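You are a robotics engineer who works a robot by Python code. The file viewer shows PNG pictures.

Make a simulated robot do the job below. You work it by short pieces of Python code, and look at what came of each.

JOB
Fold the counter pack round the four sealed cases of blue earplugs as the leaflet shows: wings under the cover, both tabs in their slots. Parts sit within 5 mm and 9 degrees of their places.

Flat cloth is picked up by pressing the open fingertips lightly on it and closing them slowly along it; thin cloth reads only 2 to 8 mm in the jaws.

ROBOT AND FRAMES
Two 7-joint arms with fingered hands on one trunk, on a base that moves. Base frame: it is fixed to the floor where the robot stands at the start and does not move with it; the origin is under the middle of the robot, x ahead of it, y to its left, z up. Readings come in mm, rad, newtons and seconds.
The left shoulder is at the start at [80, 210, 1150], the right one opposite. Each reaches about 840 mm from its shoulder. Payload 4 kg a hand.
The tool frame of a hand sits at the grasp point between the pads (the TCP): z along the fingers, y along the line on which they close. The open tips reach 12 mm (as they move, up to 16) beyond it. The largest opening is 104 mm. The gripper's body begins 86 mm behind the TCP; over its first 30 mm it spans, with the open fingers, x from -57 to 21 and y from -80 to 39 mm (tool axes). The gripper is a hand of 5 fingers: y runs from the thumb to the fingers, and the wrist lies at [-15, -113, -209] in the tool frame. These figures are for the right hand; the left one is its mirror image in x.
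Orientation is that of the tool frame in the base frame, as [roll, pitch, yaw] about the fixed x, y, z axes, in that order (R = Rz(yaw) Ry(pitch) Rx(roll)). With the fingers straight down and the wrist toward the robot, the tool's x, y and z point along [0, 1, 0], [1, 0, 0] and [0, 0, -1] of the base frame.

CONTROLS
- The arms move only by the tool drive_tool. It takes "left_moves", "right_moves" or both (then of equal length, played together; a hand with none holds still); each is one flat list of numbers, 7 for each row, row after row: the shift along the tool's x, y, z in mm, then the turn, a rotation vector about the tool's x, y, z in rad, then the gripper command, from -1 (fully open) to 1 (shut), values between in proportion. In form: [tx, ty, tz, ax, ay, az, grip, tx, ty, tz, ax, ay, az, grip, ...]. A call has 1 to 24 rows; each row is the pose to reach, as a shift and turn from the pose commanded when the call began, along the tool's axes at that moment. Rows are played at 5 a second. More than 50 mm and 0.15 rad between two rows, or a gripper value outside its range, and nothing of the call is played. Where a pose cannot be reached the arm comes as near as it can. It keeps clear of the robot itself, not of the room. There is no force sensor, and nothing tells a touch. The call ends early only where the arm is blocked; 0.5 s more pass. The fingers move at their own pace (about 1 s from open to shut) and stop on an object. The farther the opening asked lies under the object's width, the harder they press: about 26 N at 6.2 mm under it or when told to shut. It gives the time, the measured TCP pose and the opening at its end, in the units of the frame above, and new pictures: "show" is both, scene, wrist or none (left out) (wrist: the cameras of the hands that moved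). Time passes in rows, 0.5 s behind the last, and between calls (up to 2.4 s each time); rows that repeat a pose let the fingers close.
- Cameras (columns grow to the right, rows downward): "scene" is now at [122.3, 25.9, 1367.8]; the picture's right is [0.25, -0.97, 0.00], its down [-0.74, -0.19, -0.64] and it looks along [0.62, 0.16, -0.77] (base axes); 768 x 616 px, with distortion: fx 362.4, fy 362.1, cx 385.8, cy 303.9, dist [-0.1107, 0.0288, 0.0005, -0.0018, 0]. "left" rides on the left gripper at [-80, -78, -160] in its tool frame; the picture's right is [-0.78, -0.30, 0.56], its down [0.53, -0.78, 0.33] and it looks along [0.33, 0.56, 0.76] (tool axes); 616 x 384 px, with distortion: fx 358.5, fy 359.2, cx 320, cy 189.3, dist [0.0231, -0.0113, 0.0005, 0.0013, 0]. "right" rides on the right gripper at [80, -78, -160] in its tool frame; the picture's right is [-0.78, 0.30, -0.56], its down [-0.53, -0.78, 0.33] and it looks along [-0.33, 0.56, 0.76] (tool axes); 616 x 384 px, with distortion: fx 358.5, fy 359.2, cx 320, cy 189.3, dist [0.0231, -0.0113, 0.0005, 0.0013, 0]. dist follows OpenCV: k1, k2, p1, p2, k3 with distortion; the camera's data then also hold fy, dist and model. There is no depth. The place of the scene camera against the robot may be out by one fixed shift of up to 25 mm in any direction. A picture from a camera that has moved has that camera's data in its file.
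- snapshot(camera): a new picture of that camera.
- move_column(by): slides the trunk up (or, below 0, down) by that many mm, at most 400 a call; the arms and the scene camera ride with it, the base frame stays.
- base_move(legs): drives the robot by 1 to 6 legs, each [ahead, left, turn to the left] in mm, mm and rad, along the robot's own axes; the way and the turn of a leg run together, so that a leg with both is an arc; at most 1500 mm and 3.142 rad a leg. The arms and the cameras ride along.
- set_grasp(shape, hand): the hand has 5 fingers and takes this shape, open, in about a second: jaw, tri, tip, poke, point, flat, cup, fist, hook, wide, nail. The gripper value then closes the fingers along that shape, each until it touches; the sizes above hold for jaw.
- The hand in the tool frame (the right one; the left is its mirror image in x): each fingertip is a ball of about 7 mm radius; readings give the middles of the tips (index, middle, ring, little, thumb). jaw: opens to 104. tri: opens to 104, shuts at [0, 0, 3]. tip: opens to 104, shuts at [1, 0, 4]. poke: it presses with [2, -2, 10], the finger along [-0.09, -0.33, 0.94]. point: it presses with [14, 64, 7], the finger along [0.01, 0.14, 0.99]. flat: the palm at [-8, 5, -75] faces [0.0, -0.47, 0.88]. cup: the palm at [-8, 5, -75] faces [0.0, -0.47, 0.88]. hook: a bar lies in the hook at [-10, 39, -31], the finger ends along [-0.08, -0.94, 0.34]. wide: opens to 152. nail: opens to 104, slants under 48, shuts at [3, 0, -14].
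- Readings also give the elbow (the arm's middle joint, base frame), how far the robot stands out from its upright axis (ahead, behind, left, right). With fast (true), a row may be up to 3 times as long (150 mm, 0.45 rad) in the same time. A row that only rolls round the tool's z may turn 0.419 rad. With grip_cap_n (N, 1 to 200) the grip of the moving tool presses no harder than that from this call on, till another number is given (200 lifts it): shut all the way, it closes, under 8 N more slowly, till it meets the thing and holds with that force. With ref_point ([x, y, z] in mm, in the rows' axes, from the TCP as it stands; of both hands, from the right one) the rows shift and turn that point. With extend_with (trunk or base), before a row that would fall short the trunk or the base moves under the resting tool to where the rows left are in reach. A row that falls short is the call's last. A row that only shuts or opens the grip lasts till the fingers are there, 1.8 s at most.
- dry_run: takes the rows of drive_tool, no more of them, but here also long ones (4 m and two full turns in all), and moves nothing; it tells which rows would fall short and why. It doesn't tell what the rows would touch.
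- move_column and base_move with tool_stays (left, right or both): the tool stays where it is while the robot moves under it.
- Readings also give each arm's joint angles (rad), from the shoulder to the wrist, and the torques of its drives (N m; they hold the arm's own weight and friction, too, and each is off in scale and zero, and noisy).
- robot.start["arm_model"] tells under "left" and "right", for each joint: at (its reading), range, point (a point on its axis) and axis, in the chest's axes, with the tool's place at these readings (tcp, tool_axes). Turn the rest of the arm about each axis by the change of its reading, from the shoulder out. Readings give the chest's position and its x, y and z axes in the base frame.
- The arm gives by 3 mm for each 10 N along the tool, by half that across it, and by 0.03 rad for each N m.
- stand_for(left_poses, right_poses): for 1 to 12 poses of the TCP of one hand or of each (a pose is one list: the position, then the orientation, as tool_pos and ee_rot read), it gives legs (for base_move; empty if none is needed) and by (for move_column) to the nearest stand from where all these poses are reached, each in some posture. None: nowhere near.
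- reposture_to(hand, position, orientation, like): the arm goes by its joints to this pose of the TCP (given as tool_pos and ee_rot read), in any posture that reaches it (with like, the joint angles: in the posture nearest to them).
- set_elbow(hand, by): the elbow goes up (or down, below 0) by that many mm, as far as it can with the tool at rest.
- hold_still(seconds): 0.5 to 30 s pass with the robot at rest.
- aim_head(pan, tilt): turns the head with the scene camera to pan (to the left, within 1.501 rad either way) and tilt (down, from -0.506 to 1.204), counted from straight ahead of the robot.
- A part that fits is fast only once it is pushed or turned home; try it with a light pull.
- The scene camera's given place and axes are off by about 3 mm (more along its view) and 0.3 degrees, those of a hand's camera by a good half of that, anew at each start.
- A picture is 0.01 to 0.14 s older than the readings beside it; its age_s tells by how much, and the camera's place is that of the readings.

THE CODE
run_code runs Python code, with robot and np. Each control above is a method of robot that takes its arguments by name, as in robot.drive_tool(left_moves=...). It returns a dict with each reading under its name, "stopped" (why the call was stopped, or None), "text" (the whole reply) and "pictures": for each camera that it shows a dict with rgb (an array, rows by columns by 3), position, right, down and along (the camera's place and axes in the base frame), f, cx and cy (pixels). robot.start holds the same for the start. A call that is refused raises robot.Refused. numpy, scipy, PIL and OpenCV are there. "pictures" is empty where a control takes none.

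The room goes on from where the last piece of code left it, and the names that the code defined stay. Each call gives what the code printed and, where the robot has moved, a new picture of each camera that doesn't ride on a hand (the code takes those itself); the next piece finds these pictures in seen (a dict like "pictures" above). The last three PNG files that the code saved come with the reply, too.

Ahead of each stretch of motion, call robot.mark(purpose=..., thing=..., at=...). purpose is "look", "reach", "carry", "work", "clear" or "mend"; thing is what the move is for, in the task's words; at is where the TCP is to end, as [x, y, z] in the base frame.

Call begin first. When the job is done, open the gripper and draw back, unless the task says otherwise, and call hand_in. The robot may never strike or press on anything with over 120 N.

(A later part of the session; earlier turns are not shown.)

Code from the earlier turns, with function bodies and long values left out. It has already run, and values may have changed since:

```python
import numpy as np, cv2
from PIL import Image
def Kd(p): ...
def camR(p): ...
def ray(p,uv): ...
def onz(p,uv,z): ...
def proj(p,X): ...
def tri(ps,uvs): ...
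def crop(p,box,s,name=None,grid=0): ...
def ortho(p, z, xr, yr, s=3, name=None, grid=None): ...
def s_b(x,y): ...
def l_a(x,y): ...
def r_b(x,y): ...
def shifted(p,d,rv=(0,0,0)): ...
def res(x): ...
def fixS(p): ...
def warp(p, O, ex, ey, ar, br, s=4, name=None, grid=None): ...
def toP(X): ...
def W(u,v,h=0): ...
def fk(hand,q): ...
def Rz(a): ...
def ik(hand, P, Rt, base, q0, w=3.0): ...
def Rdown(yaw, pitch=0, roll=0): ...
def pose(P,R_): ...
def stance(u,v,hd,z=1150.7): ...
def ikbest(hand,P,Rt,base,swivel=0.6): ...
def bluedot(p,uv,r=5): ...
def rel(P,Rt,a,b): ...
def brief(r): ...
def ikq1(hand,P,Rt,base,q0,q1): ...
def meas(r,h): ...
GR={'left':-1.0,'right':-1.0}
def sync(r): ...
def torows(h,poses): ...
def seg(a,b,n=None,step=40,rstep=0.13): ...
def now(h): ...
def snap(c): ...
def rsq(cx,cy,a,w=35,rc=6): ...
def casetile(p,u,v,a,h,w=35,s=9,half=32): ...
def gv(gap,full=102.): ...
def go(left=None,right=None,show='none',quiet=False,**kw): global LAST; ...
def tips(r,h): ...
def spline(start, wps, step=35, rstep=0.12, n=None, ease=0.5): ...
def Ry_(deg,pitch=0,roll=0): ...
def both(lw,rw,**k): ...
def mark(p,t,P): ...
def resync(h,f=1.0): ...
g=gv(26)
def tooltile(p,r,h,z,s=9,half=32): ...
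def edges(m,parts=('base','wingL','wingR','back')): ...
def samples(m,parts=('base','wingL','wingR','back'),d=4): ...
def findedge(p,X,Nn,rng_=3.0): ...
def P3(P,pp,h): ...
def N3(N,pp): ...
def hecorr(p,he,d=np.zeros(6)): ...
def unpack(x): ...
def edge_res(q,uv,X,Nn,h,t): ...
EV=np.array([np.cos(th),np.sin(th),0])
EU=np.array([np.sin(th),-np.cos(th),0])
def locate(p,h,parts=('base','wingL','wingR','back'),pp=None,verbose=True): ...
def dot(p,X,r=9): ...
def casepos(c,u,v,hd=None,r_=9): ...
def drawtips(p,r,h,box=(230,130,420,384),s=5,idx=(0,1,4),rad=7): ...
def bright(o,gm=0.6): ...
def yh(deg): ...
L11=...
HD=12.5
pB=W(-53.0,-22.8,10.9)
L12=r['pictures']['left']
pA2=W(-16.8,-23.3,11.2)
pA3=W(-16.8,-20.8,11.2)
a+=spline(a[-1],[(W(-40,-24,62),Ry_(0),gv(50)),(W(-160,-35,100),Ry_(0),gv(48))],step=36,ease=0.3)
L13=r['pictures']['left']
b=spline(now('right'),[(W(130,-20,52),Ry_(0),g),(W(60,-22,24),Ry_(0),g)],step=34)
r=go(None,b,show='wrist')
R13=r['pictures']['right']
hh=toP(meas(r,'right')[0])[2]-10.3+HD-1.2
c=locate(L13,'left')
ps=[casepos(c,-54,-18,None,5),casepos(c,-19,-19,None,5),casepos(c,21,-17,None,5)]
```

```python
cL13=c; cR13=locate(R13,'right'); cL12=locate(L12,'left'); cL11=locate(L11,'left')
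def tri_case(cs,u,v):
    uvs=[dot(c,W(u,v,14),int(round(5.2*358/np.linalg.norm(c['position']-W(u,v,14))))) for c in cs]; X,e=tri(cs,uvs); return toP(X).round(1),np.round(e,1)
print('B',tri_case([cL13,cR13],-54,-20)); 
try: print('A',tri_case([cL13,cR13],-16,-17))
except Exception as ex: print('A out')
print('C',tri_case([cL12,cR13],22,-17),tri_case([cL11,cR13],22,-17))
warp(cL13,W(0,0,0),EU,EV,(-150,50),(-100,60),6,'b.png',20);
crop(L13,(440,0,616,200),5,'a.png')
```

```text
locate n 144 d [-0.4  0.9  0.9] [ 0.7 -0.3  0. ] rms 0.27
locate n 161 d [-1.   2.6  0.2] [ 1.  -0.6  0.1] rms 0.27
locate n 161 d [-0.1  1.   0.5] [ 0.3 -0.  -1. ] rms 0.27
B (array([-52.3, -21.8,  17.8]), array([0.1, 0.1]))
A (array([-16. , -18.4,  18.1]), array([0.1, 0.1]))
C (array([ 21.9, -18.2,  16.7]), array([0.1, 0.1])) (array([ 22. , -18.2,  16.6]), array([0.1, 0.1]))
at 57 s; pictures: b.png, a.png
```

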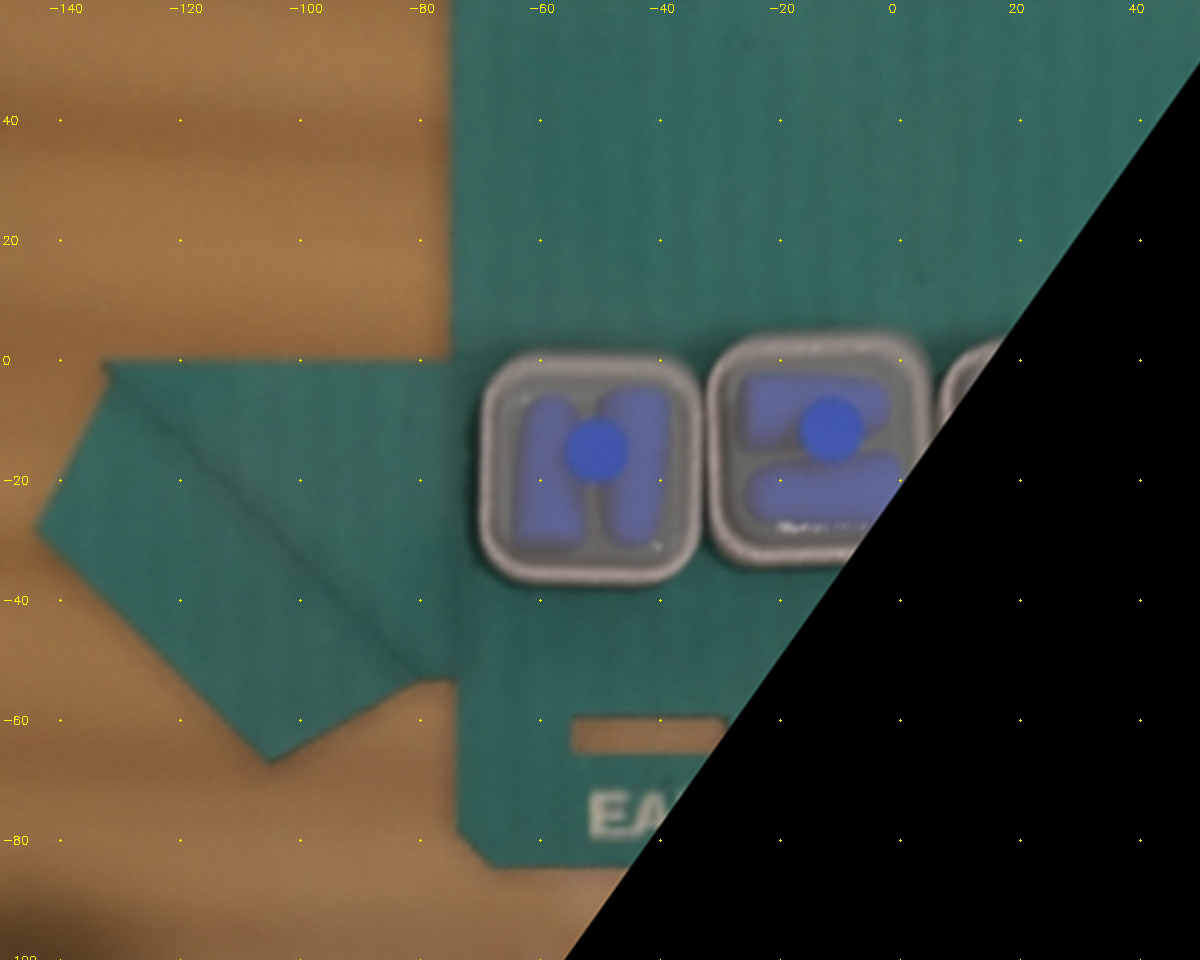

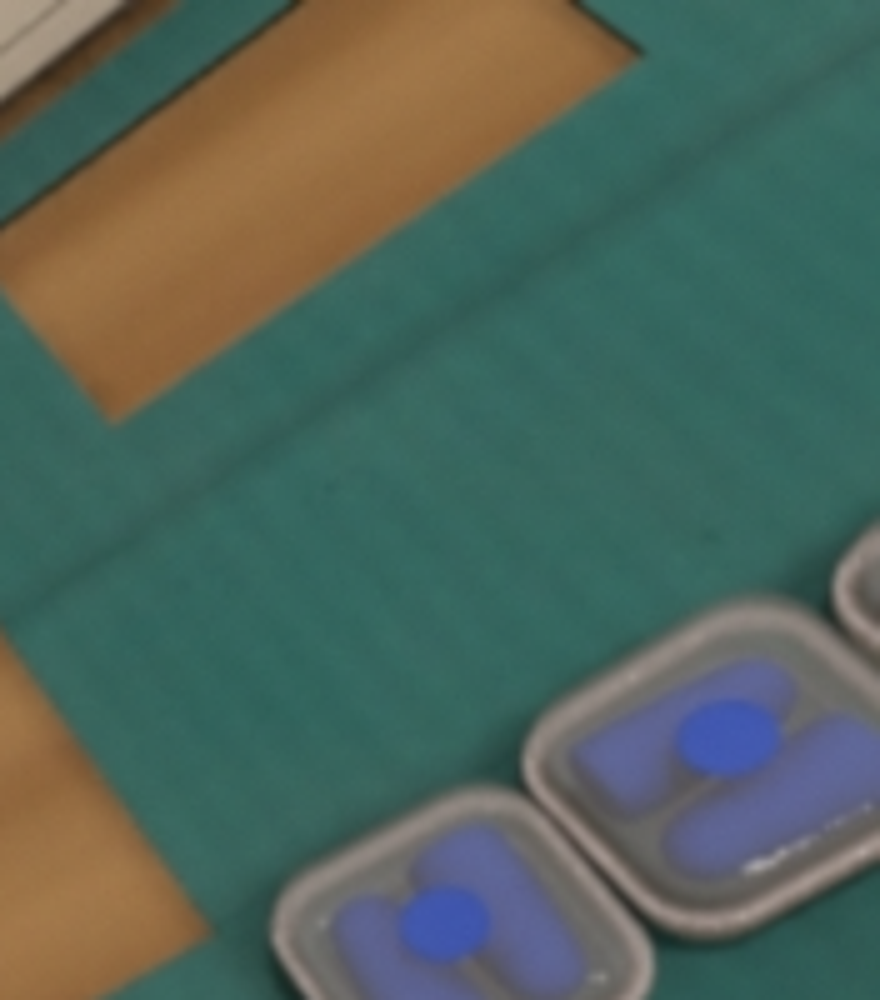

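```python
HD=17.5
mark('carry','cases of blue earplugs',W(55,-21,12))
pD=W(55.8,-21.3,11.5)
b=spline(now('right'),[(W(62.5,-21.5,13),Ry_(0),g),(W(59,-21.3,12.2),Ry_(0),g),(pD,Ry_(0),g)],n=7)
r=go(None,b,show='wrist'); R14=r['pictures']['right']; c=locate(R14,'right')
ps=[casepos(c,-54,-21),casepos(c,-18,-19),casepos(c,18,-18),casepos(c,54,-18)]; print(np.round(ps,1))
Image.fromarray(np.hstack([casetile(c,*p[:2],0,8.7,35,5.5) for p in ps])).save('a.png')
warp(c,W(0,0,0),EU,EV,(-100,100),(-100,60),6,'b.png',20);
```

```text
right P [ 54.5 -22.6  12.3] err [-1.3 -1.3  0.8] rot err [-0.004  0.005 -0.003] gap 31.9 q [-0.03  0.65 -0.96  1.57 -0.   -1.58  0.98] elbow [ 323. -256.  103.]
locate n 148 d [-0.3 -0.5 -0.1] [0.8 0.5 2.7] rms 0.24
[[-52.4 -21.7  17.5]
 [-16.2 -18.2  17.5]
 [ 19.  -18.7  17.5]
 [ 55.  -18.9  17.5]]
at 59 s; pictures: scene, a.png, b.png
```

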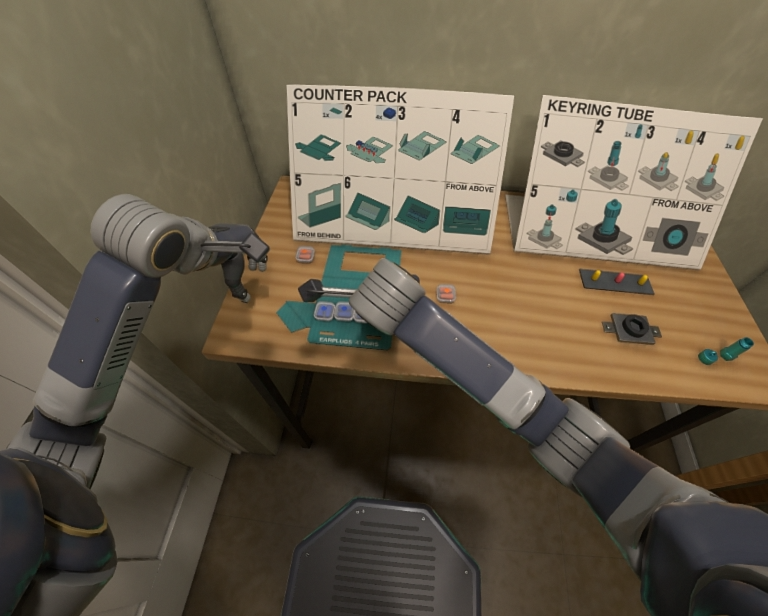

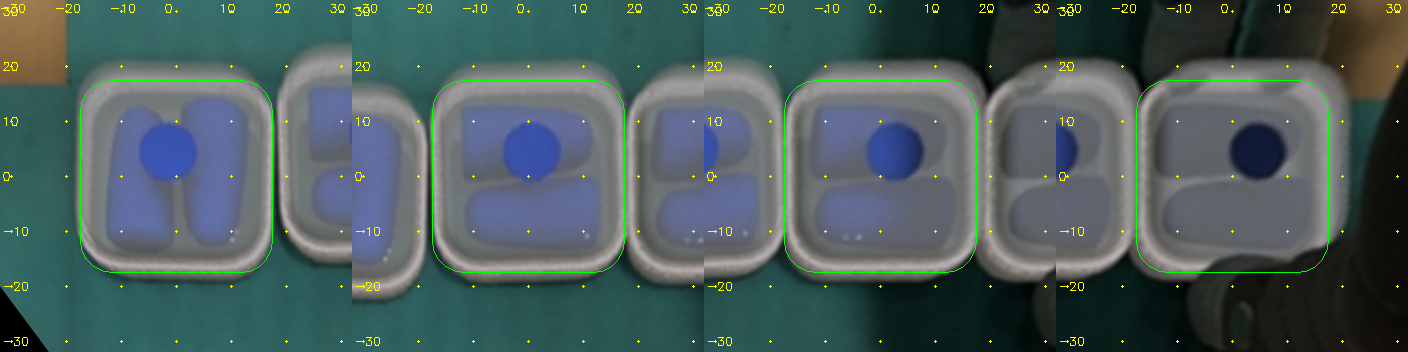

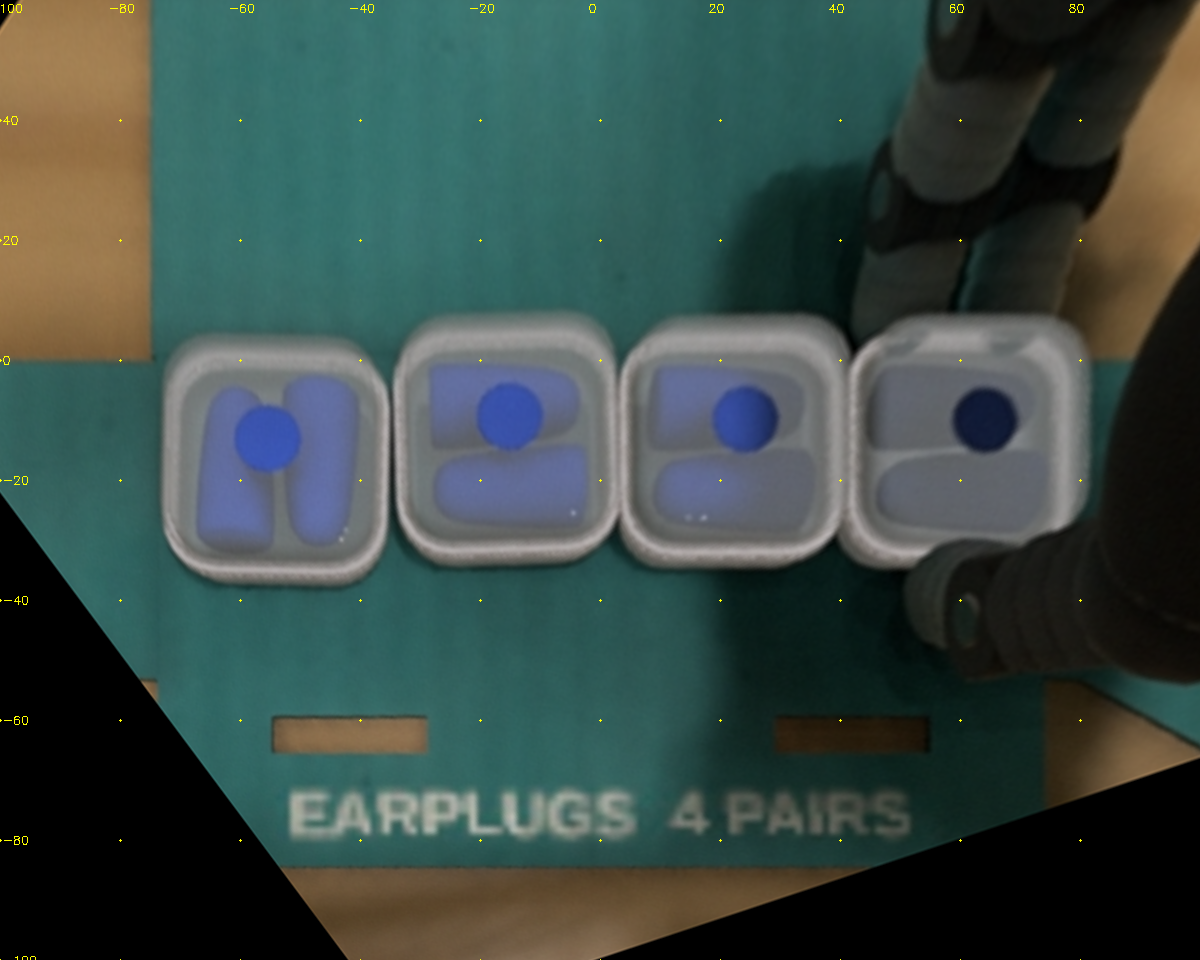

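```python
pD2=W(54.0,-21.0,11.5)
b=[(pD2,Ry_(0),g)]*2+[(pD2,Ry_(0),gv(48))]
r=go(None,b,quiet=True)
mark('clear','cases of blue earplugs',W(56,-26,48))
b=[(W(54,-21,20),Ry_(0),gv(50)),(W(54,-21.5,34),Ry_(0),gv(50)),(W(56,-26,48),Ry_(0),gv(50))]
r=go(None,b,show='wrist'); R15=r['pictures']['right']; c=locate(R15,'right')
ps=[casepos(c,-54,-21),casepos(c,-18,-19),casepos(c,18,-18),casepos(c,54,-18)]; print(np.round(ps,1))
warp(c,W(0,0,0),EU,EV,(-100,100),(-100,60),6,'b.png',20)
mark('reach','left wing of the counter pack',W(-120,-25,10))
r=robot.set_grasp(shape='nail',hand='left'); GR['left']=-1; print(r['left_fingertips'],r['left_finger_gap'])
r=robot.set_grasp(shape='nail',hand='right'); GR['right']=-1; print(r['right_fingertips'],r['right_finger_gap']); LAST=r
Image.fromarray(np.vstack([snap('left')['rgb'],snap('right')['rgb']])).resize((924,1152),Image.BICUBIC).save('a.png')
```

```text
right P [ 55.7 -26.7  48.7] err [-0.3 -0.7  0.7] rot err [-0.004  0.005 -0.003] gap 49.7 q [-0.04  0.72 -0.94  1.63  0.04 -1.68  0.98] elbow [ 318. -244.  113.]
locate n 171 d [-1.  -0.3 -0.6] [0.2 1.4 1.3] rms 0.22
[[-52.5 -21.7  17.5]
 [-16.3 -18.2  17.5]
 [ 18.9 -18.7  17.5]
 [ 54.5 -15.9  17.5]]
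[[-0.3, 58.1, 2.2], [9.0, -3.1, -42.7], [24.9, -7.5, -54.9], [36.7, -8.5, -61.3], [0.0, -58.9, 2.2]] 98.3
[[0.2, 58.0, 3.3], [-10.1, -2.9, -43.2], [-25.4, -7.7, -55.1], [-36.6, -7.7, -62.3], [0.6, -59.6, 1.7]] 103.7
at 64 s; pictures: scene, b.png, a.png
```

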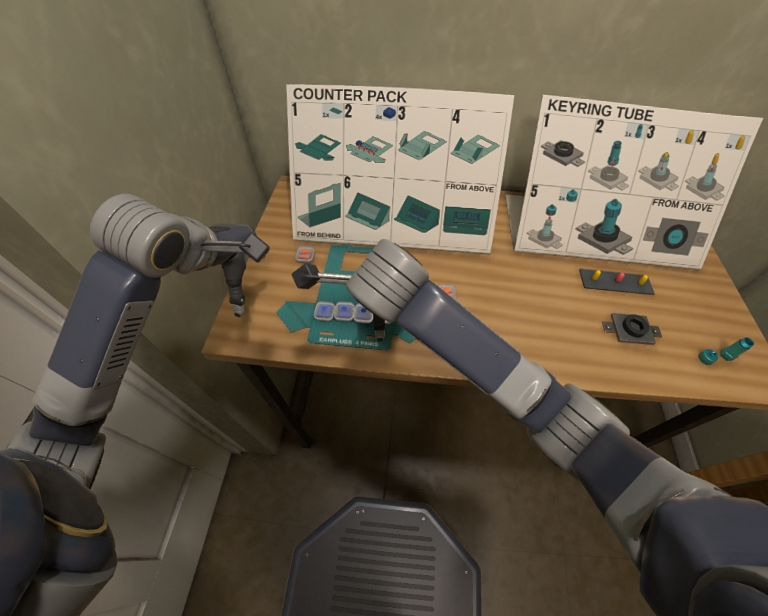

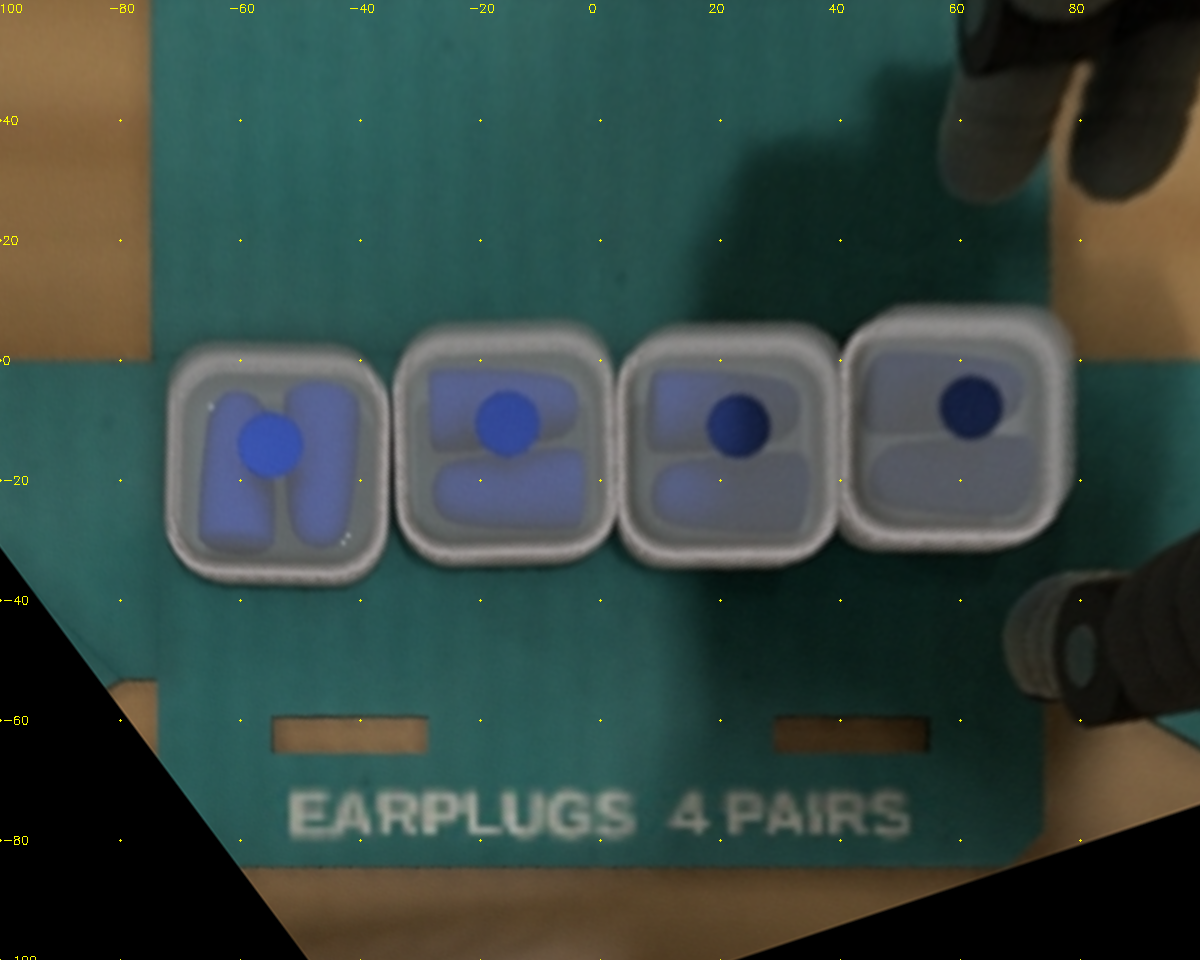

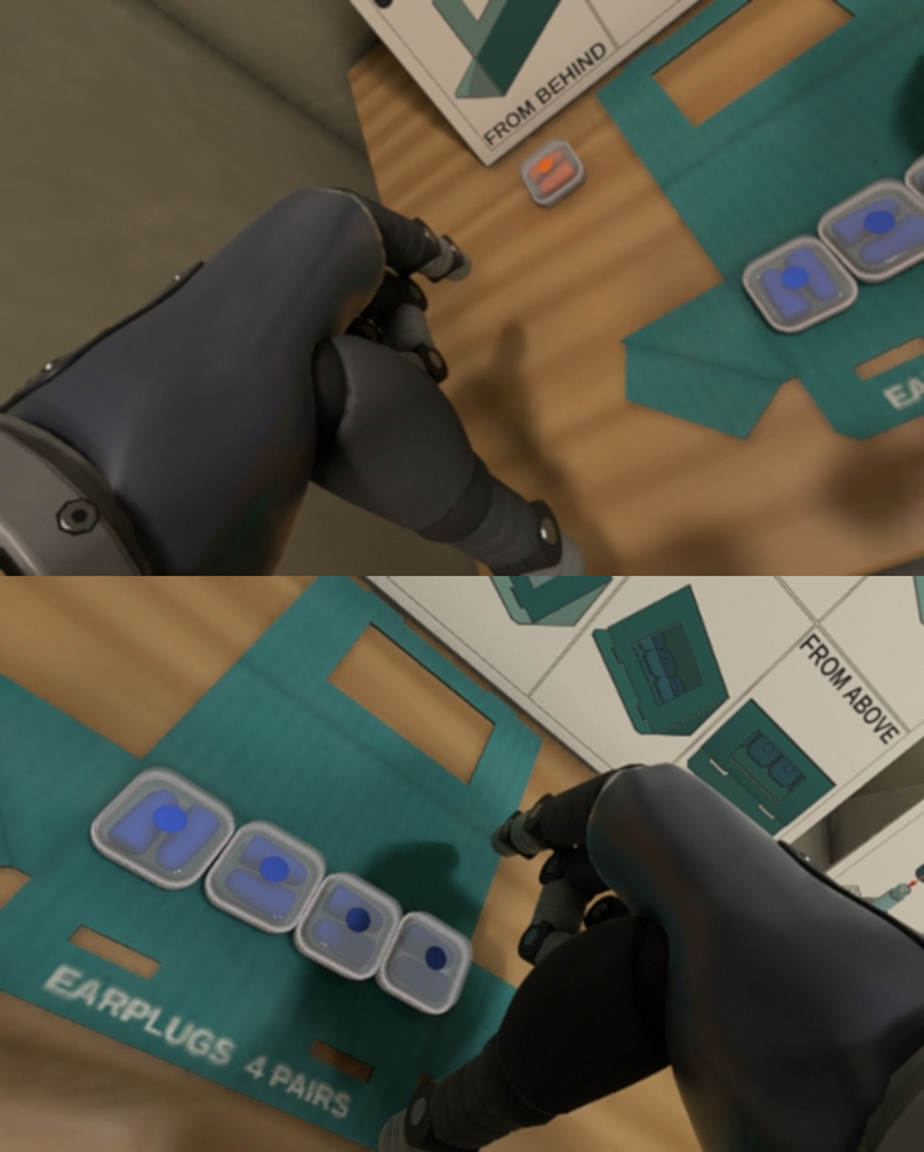

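```python
def gn(gap): return 1-2*gap/104.
mark('reach','left wing of the counter pack',W(-128,-18,0))
a,b=both([(W(-128,-18,28),Ry_(-30),gn(48))],[(W(48,-55,42),Ry_(25),gn(30)),(W(38,-73,18),Ry_(55),1.0)],step=25)
r=go(a,b,show='wrist',grip_cap_n=8)
for h in ('left','right'): print(r[h+'_fingertips']); print(tips(r,h).round(1))
L16=r['pictures']['left'];R16=r['pictures']['right']
Image.fromarray(np.vstack([L16['rgb'],R16['rgb']])).resize((924,1152),Image.BICUBIC).save('a.png')
Image.fromarray(np.hstack([bright(drawtips(L16,r,'left',(260,150,400,360),idx=(0,4))),bright(drawtips(R16,r,'right',(250,160,390,370),idx=(0,4)))])).save('b.png')
```

```text
left P [-127.3  -18.3   30.4] err [ 0.7 -0.3  2.4] rot err [0.001 0.003 0.001] gap 56.7 q [ 1.16  0.71 -1.25  1.78  0.85 -1.31 -0.2 ] elbow [-291. -371.  121.]
right P [ 36.8 -72.9  17.5] err [-1.2  0.1 -0.5] rot err [-0.007  0.005 -0.002] gap 0.0 q [ 0.26  0.62 -1.08  1.7   0.59 -1.3   0.  ] elbow [ 367. -273.  102.]
[[0.0, 38.0, -1.0], [8.8, -4.4, -47.5], [24.9, -7.5, -54.9], [35.8, -8.6, -61.2], [-1.2, -32.1, -14.0]]
[[-108.3   14.6   31.4]
 [-137.   -17.7   77.9]
 [-152.5  -12.4   85.4]
 [-162.4   -7.9   91.7]
 [-142.3  -46.7   44.4]]
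[[5.2, 4.1, -14.7], [-8.8, -4.4, -46.8], [-25.4, -7.7, -55.1], [-36.6, -7.7, -62.3], [2.3, -10.0, -14.8]]
[[ 30.6 -74.8  32.2]
 [ 45.8 -68.1  64.2]
 [ 58.1 -56.4  72.4]
 [ 64.5 -47.2  79.5]
 [ 43.8 -80.5  32.2]]
at 66 s; pictures: scene, a.png, b.png
```

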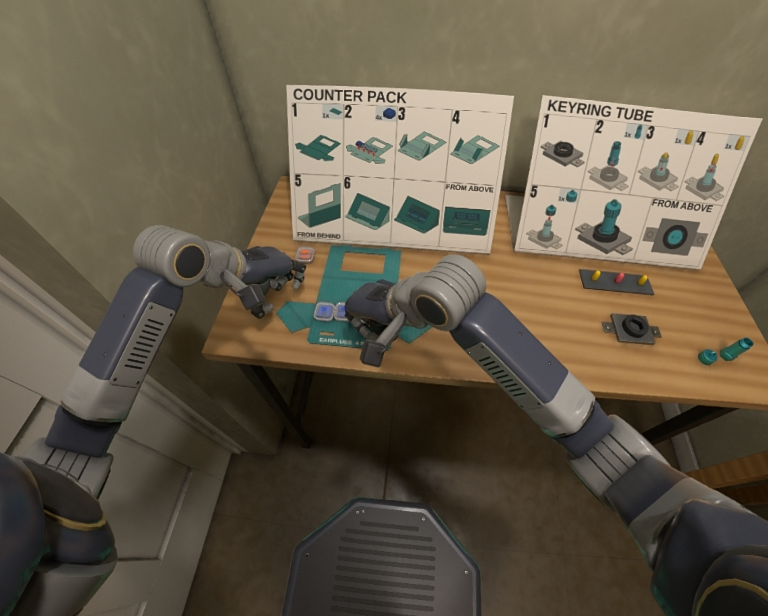

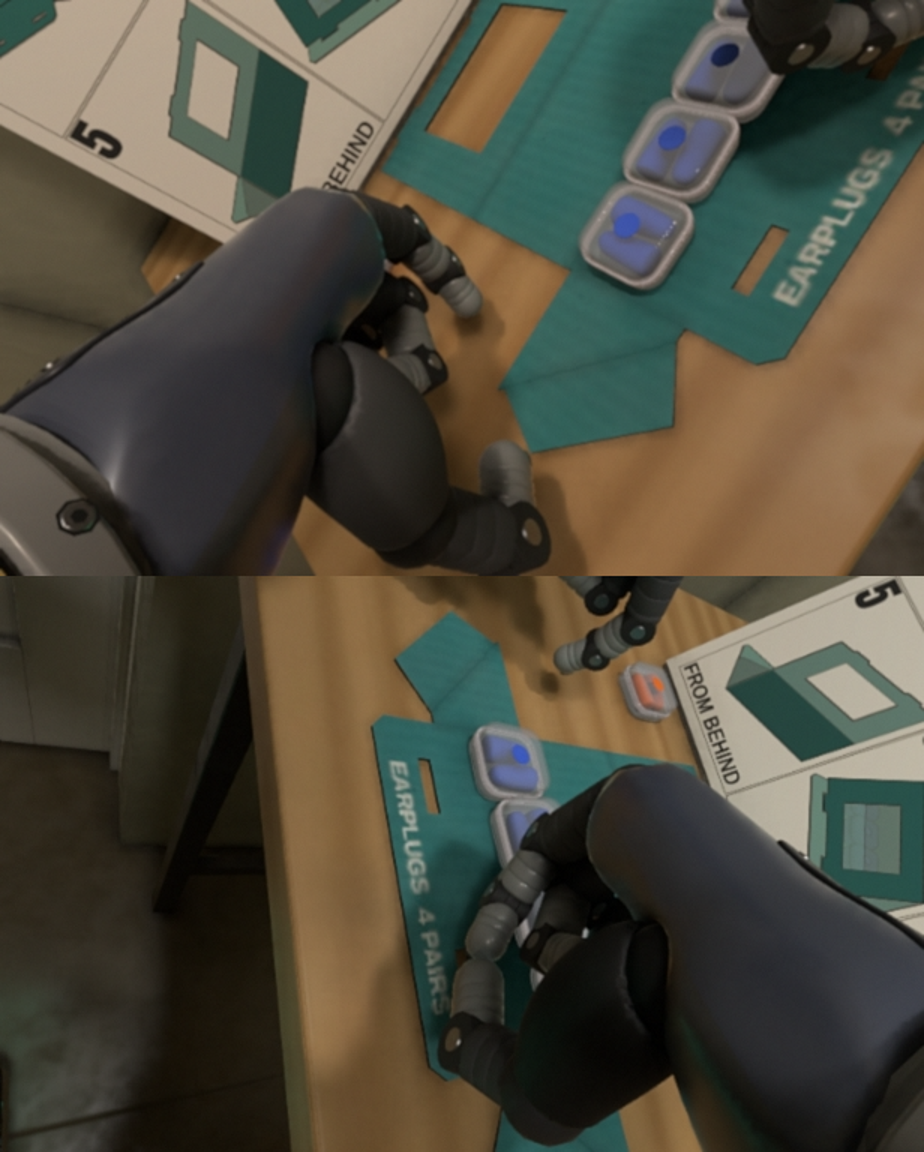

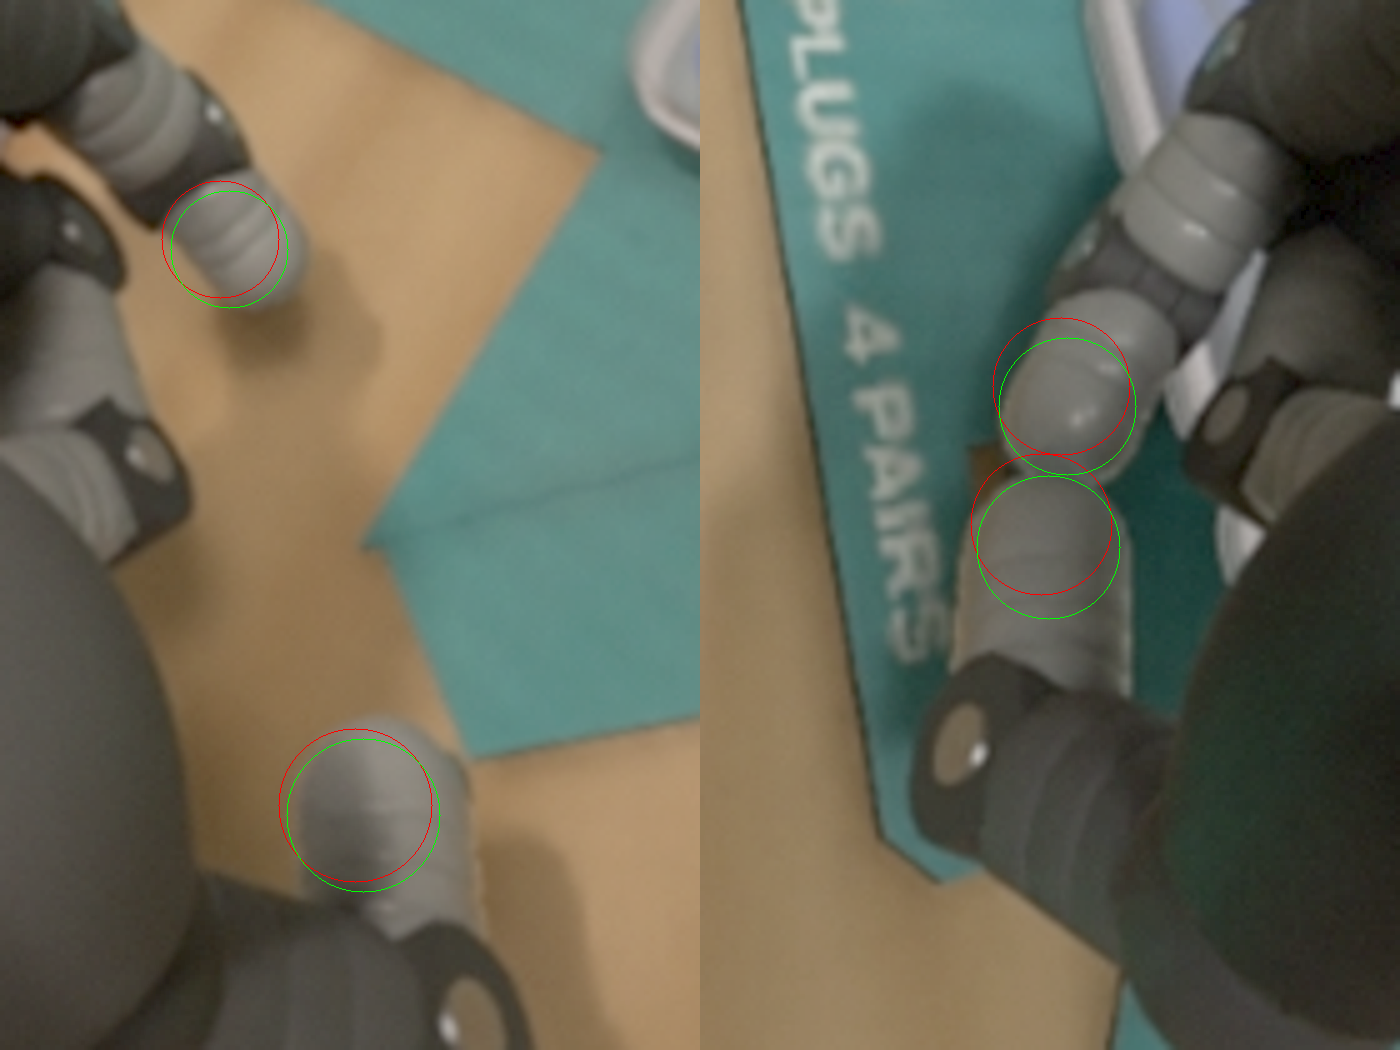

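```python
L17=snap('left'); R17=snap('right')
Image.fromarray(np.hstack([bright(np.array(crop(L16,(260,150,400,360),5))),bright(np.array(crop(L17,(260,150,400,360),5)))])).save('a.png')
Image.fromarray(bright(np.array(crop(R17,(240,0,460,130),6)))).save('b.png')
Image.fromarray(bright(np.array(crop(snap('scene'),(220,240,420,380),6)))).save('c.png')
```

```text
at 66 s; pictures: a.png, b.png, c.png
```

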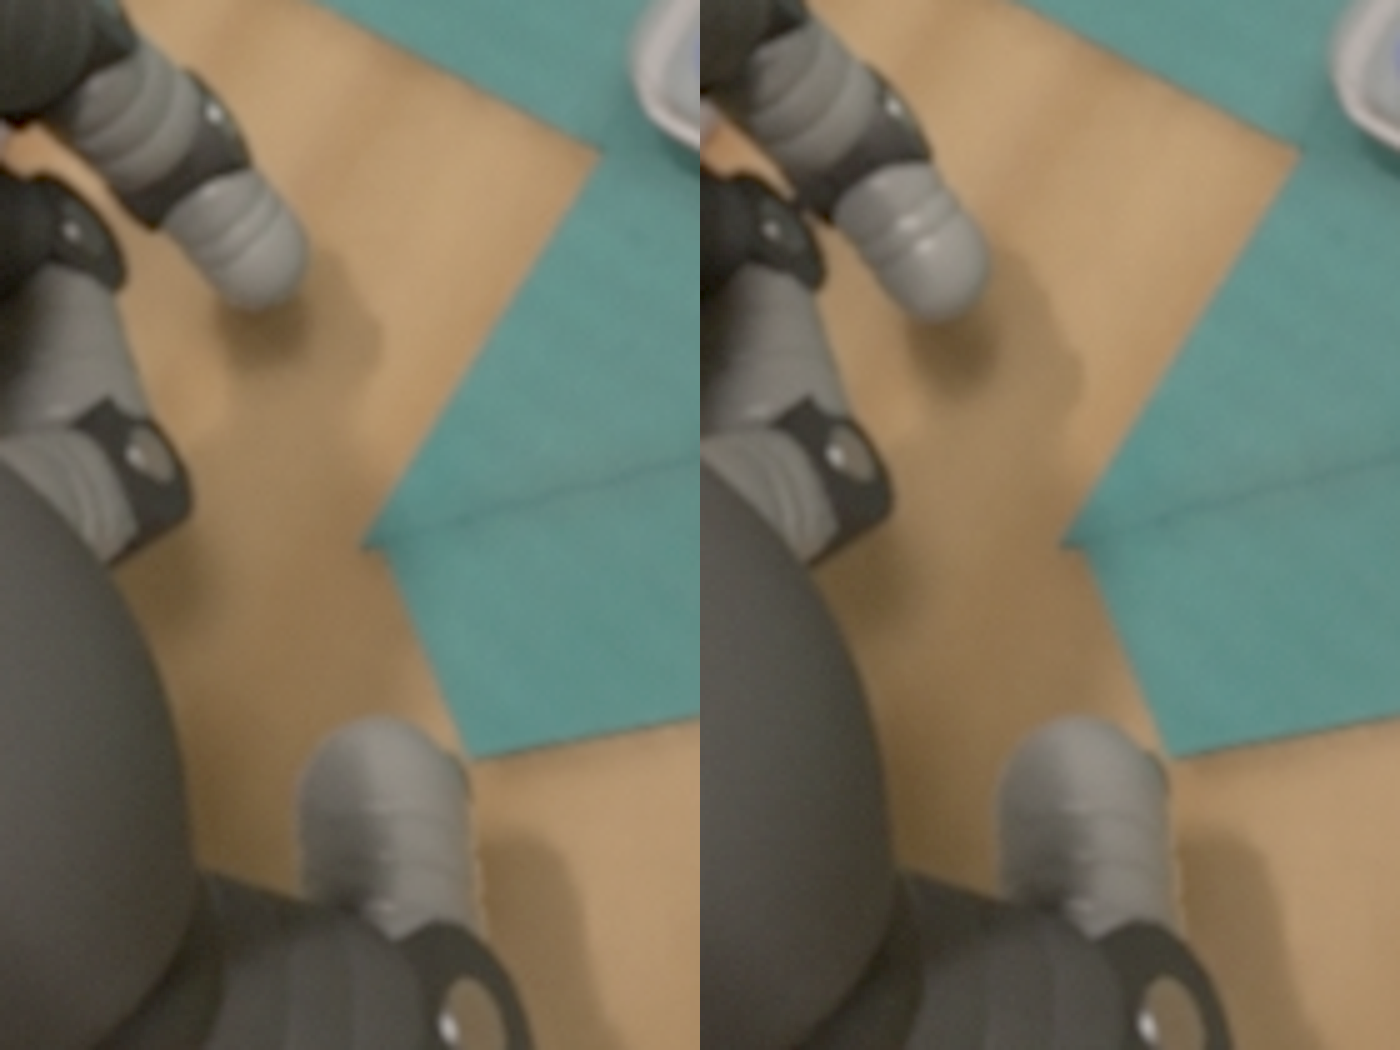

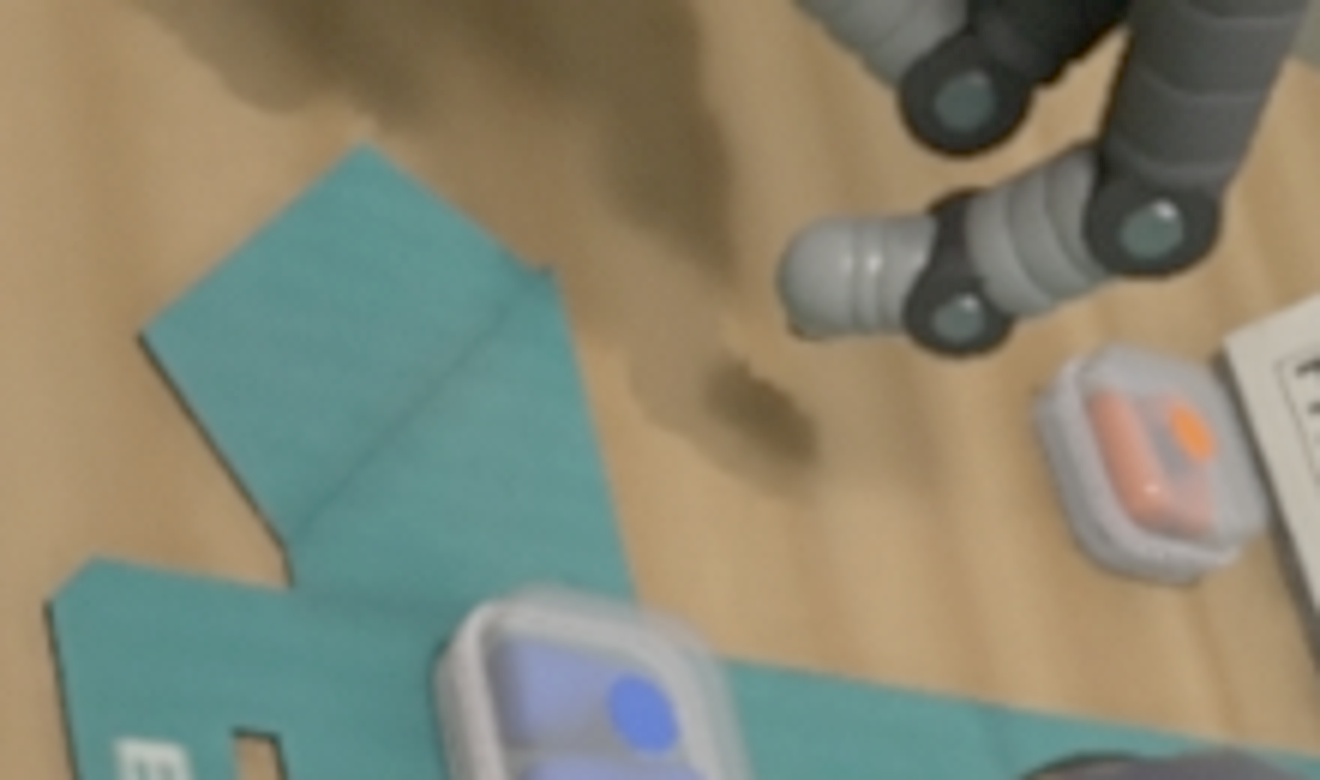

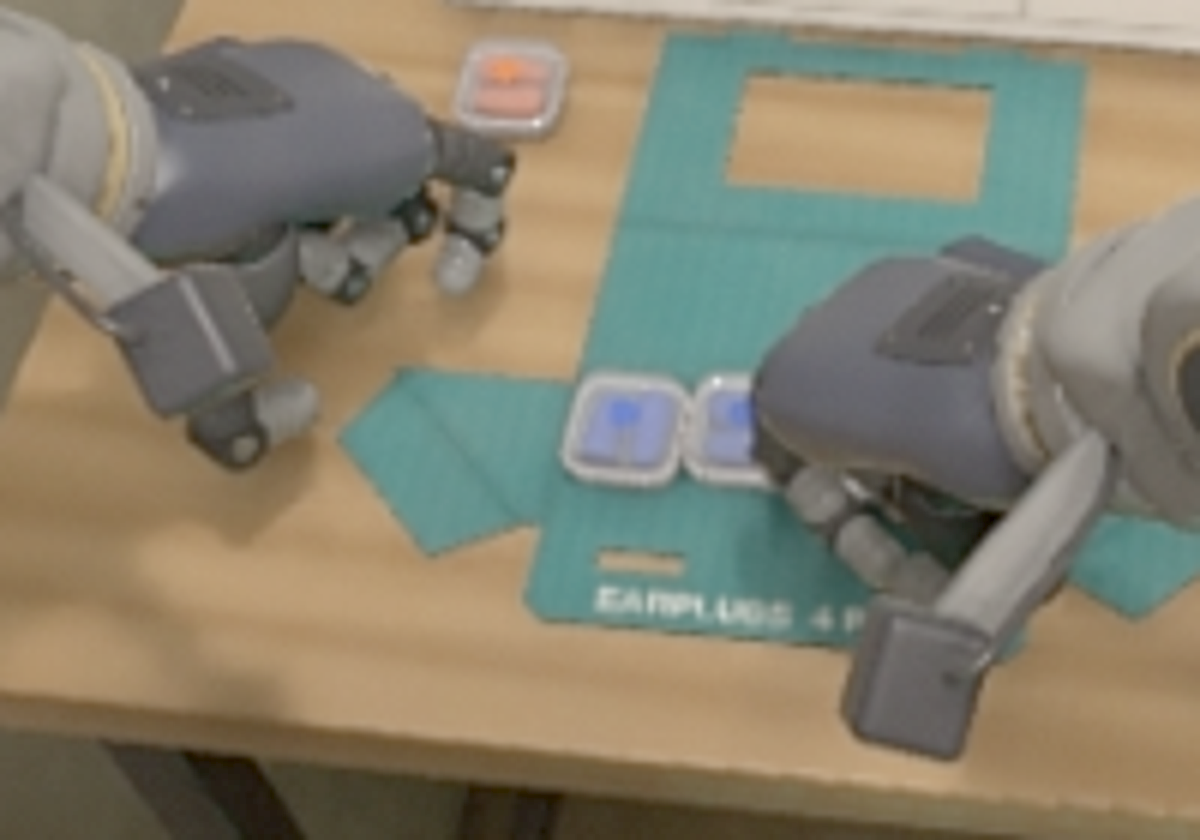

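```python
mark('work','base of the counter pack',W(38,-69,-7))
a=spline(now('left'),[(W(-134,-19,6),Ry_(-30),gn(40))],n=5); a+=[a[-1]]*2
b=spline(now('right'),[(W(39,-69,2),Ry_(55),1.0),(W(39,-69,-7),Ry_(55),1.0)],n=7)
r=go(a,b,show='wrist')
for h in ('left','right'): print(r[h+'_fingertips']); print(tips(r,h).round(1)); print(r[h+'_joint torques'])
L18=r['pictures']['left'];R18=r['pictures']['right']
Image.fromarray(np.vstack([L18['rgb'],R18['rgb']])).resize((924,1152),Image.BICUBIC).save('a.png')
Image.fromarray(bright(np.array(crop(R18,(240,0,460,130),6)))).save('b.png')
```

```text
left P [-134.6  -18.7    7.4] err [-0.6  0.3  1.4] rot err [ 0.001  0.003 -0.   ] gap 40.4 q [ 1.2   0.66 -1.28  1.75  0.83 -1.26 -0.27] elbow [-283. -378.  109.]
right P [ 38.6 -67.8  -5.5] err [-0.4  1.2  1.5] rot err [-0.004  0.005  0.003] gap 0.0 q [ 0.28  0.58 -1.09  1.65  0.56 -1.24 -0.04] elbow [ 372. -284.   92.]
[[-2.3, 27.0, -13.5], [8.8, -4.4, -47.5], [24.9, -7.5, -54.9], [35.8, -8.6, -61.2], [-1.4, -27.5, -15.2]]
[[-119.     3.5   20.9]
 [-144.2  -18.2   54.9]
 [-159.7  -12.8   62.4]
 [-169.7   -8.3   68.7]
 [-147.   -43.2   22.6]]
[0.27, 11.5, 4.28, 4.34, 0.26, 0.68, 0.03]
[[3.2, 3.4, -13.5], [-8.0, -2.8, -58.7], [-25.2, -5.1, -64.9], [-37.3, -6.2, -70.9], [3.6, -6.6, -15.2]]
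[[ 34.  -68.4   8. ]
 [ 45.8 -62.7  53.1]
 [ 57.6 -50.   59.2]
 [ 65.5 -40.7  65.2]
 [ 42.  -74.5   9.7]]
[0.59, 7.58, 0.69, 5.67, -0.05, 0.5, -0.13]
at 68 s; pictures: scene, a.png, b.png
```

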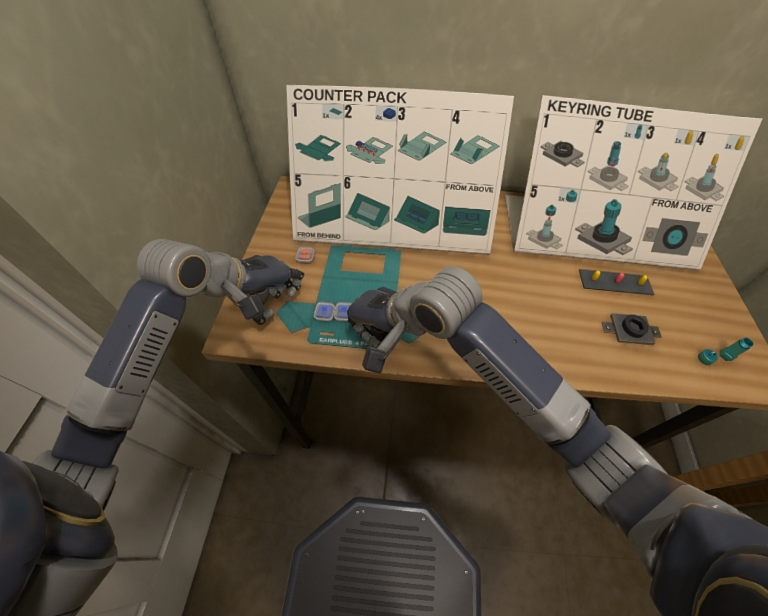

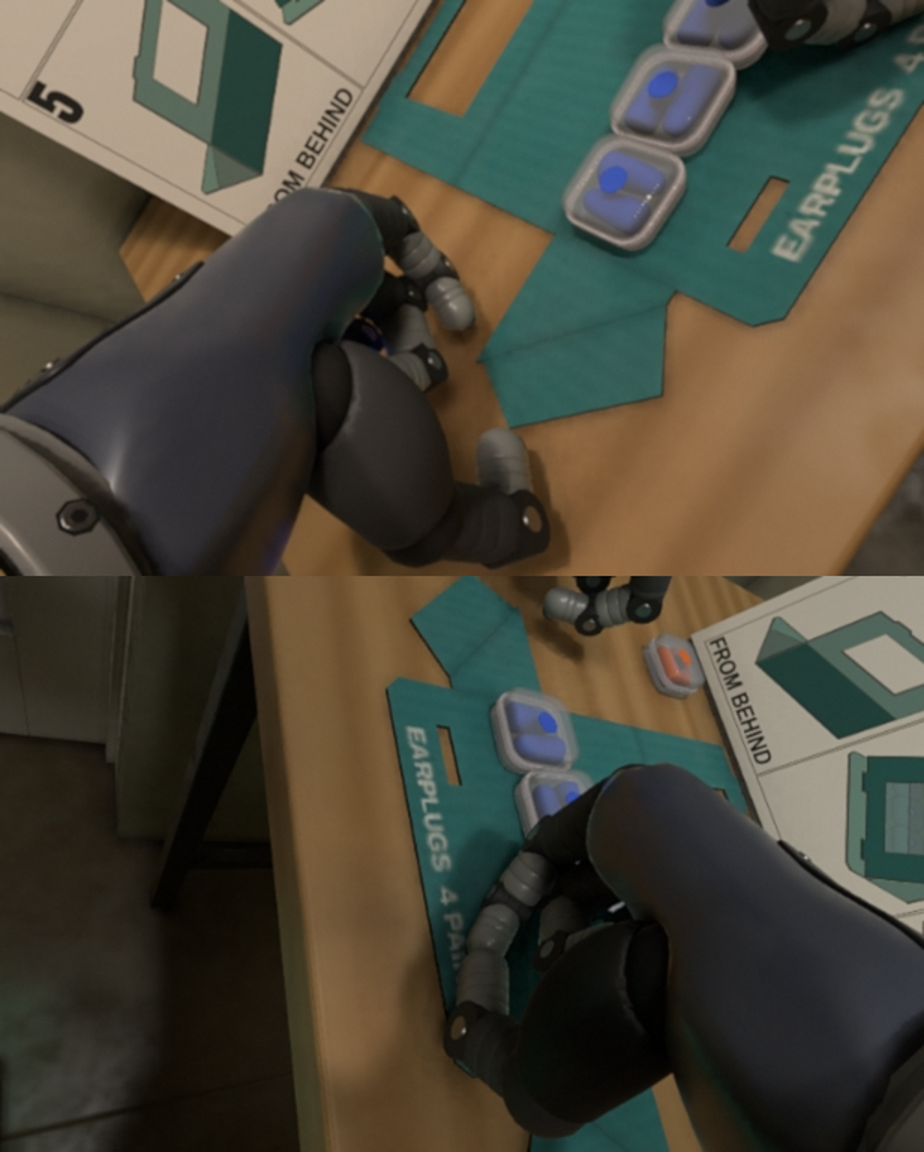

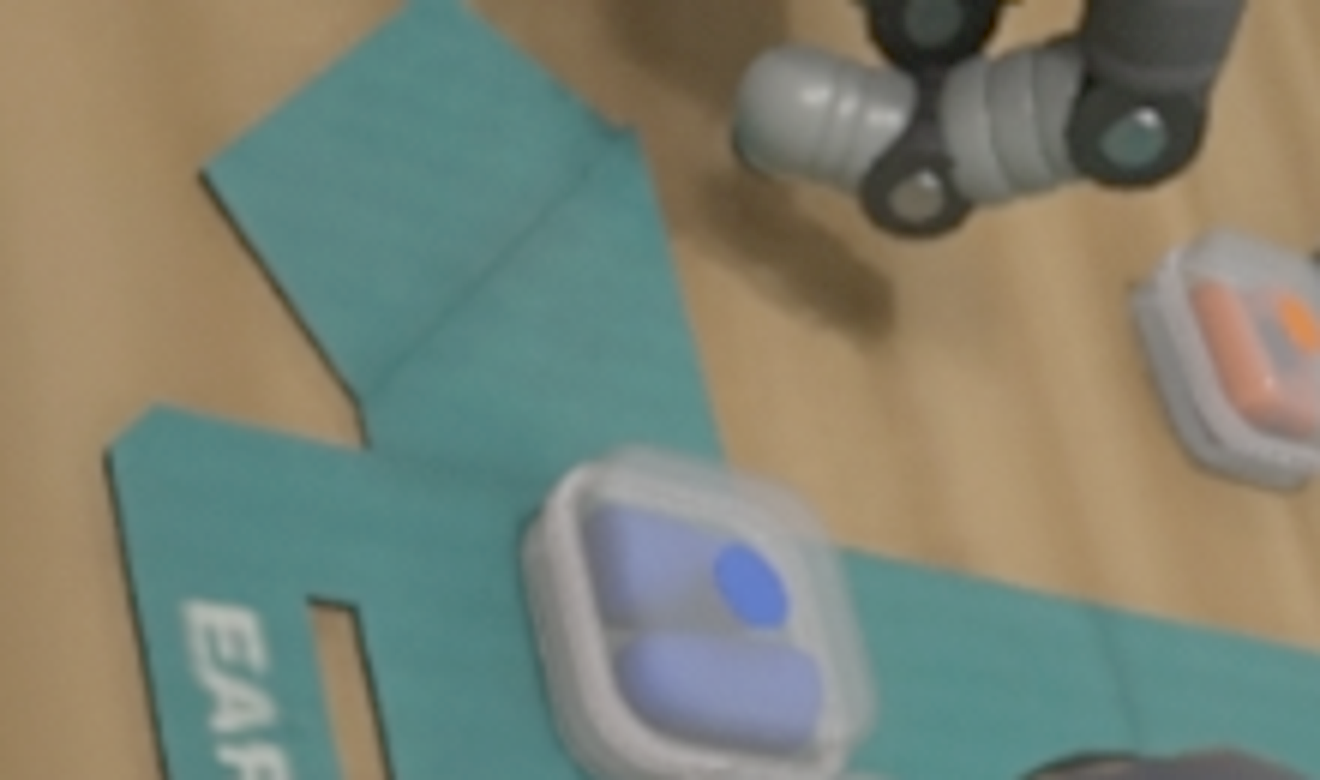

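```python
cR18=locate(R18,'right'); cL18=locate(L18,'left')
P,Rm=meas(r,'left')
o=warp(cR18,P+Rm[:,0]*(-2.3),Rm[:,1],-Rm[:,2],(5,80),(-10,45),14,None,5)
Image.fromarray(bright(o)).save('a.png')
uvL=(457/1.5,314/1.5); uvR=(372,17)
X,e=tri([cL18,cR18],[uvL,uvR]); print('tip by cameras',toP(X).round(1),e,'by readings',tips(r,'left')[0].round(1))
warp(cL18,W(0,0,0),EU,EV,(-170,50),(-100,60),5,'b.png',20);
```

```text
locate n 110 d [0.5 1.5 0.4] [-2.5  0.2  2.5] rms 0.3
locate n 143 d [ 0.6  0.6 -0.1] [-1.4  1.2  2.4] rms 0.25
tip by cameras [-119.9    3.9   20.2] [0.5335870238474839, 0.5335870238476115] by readings [-119.     3.5   20.9]
at 68 s; pictures: a.png, b.png
```

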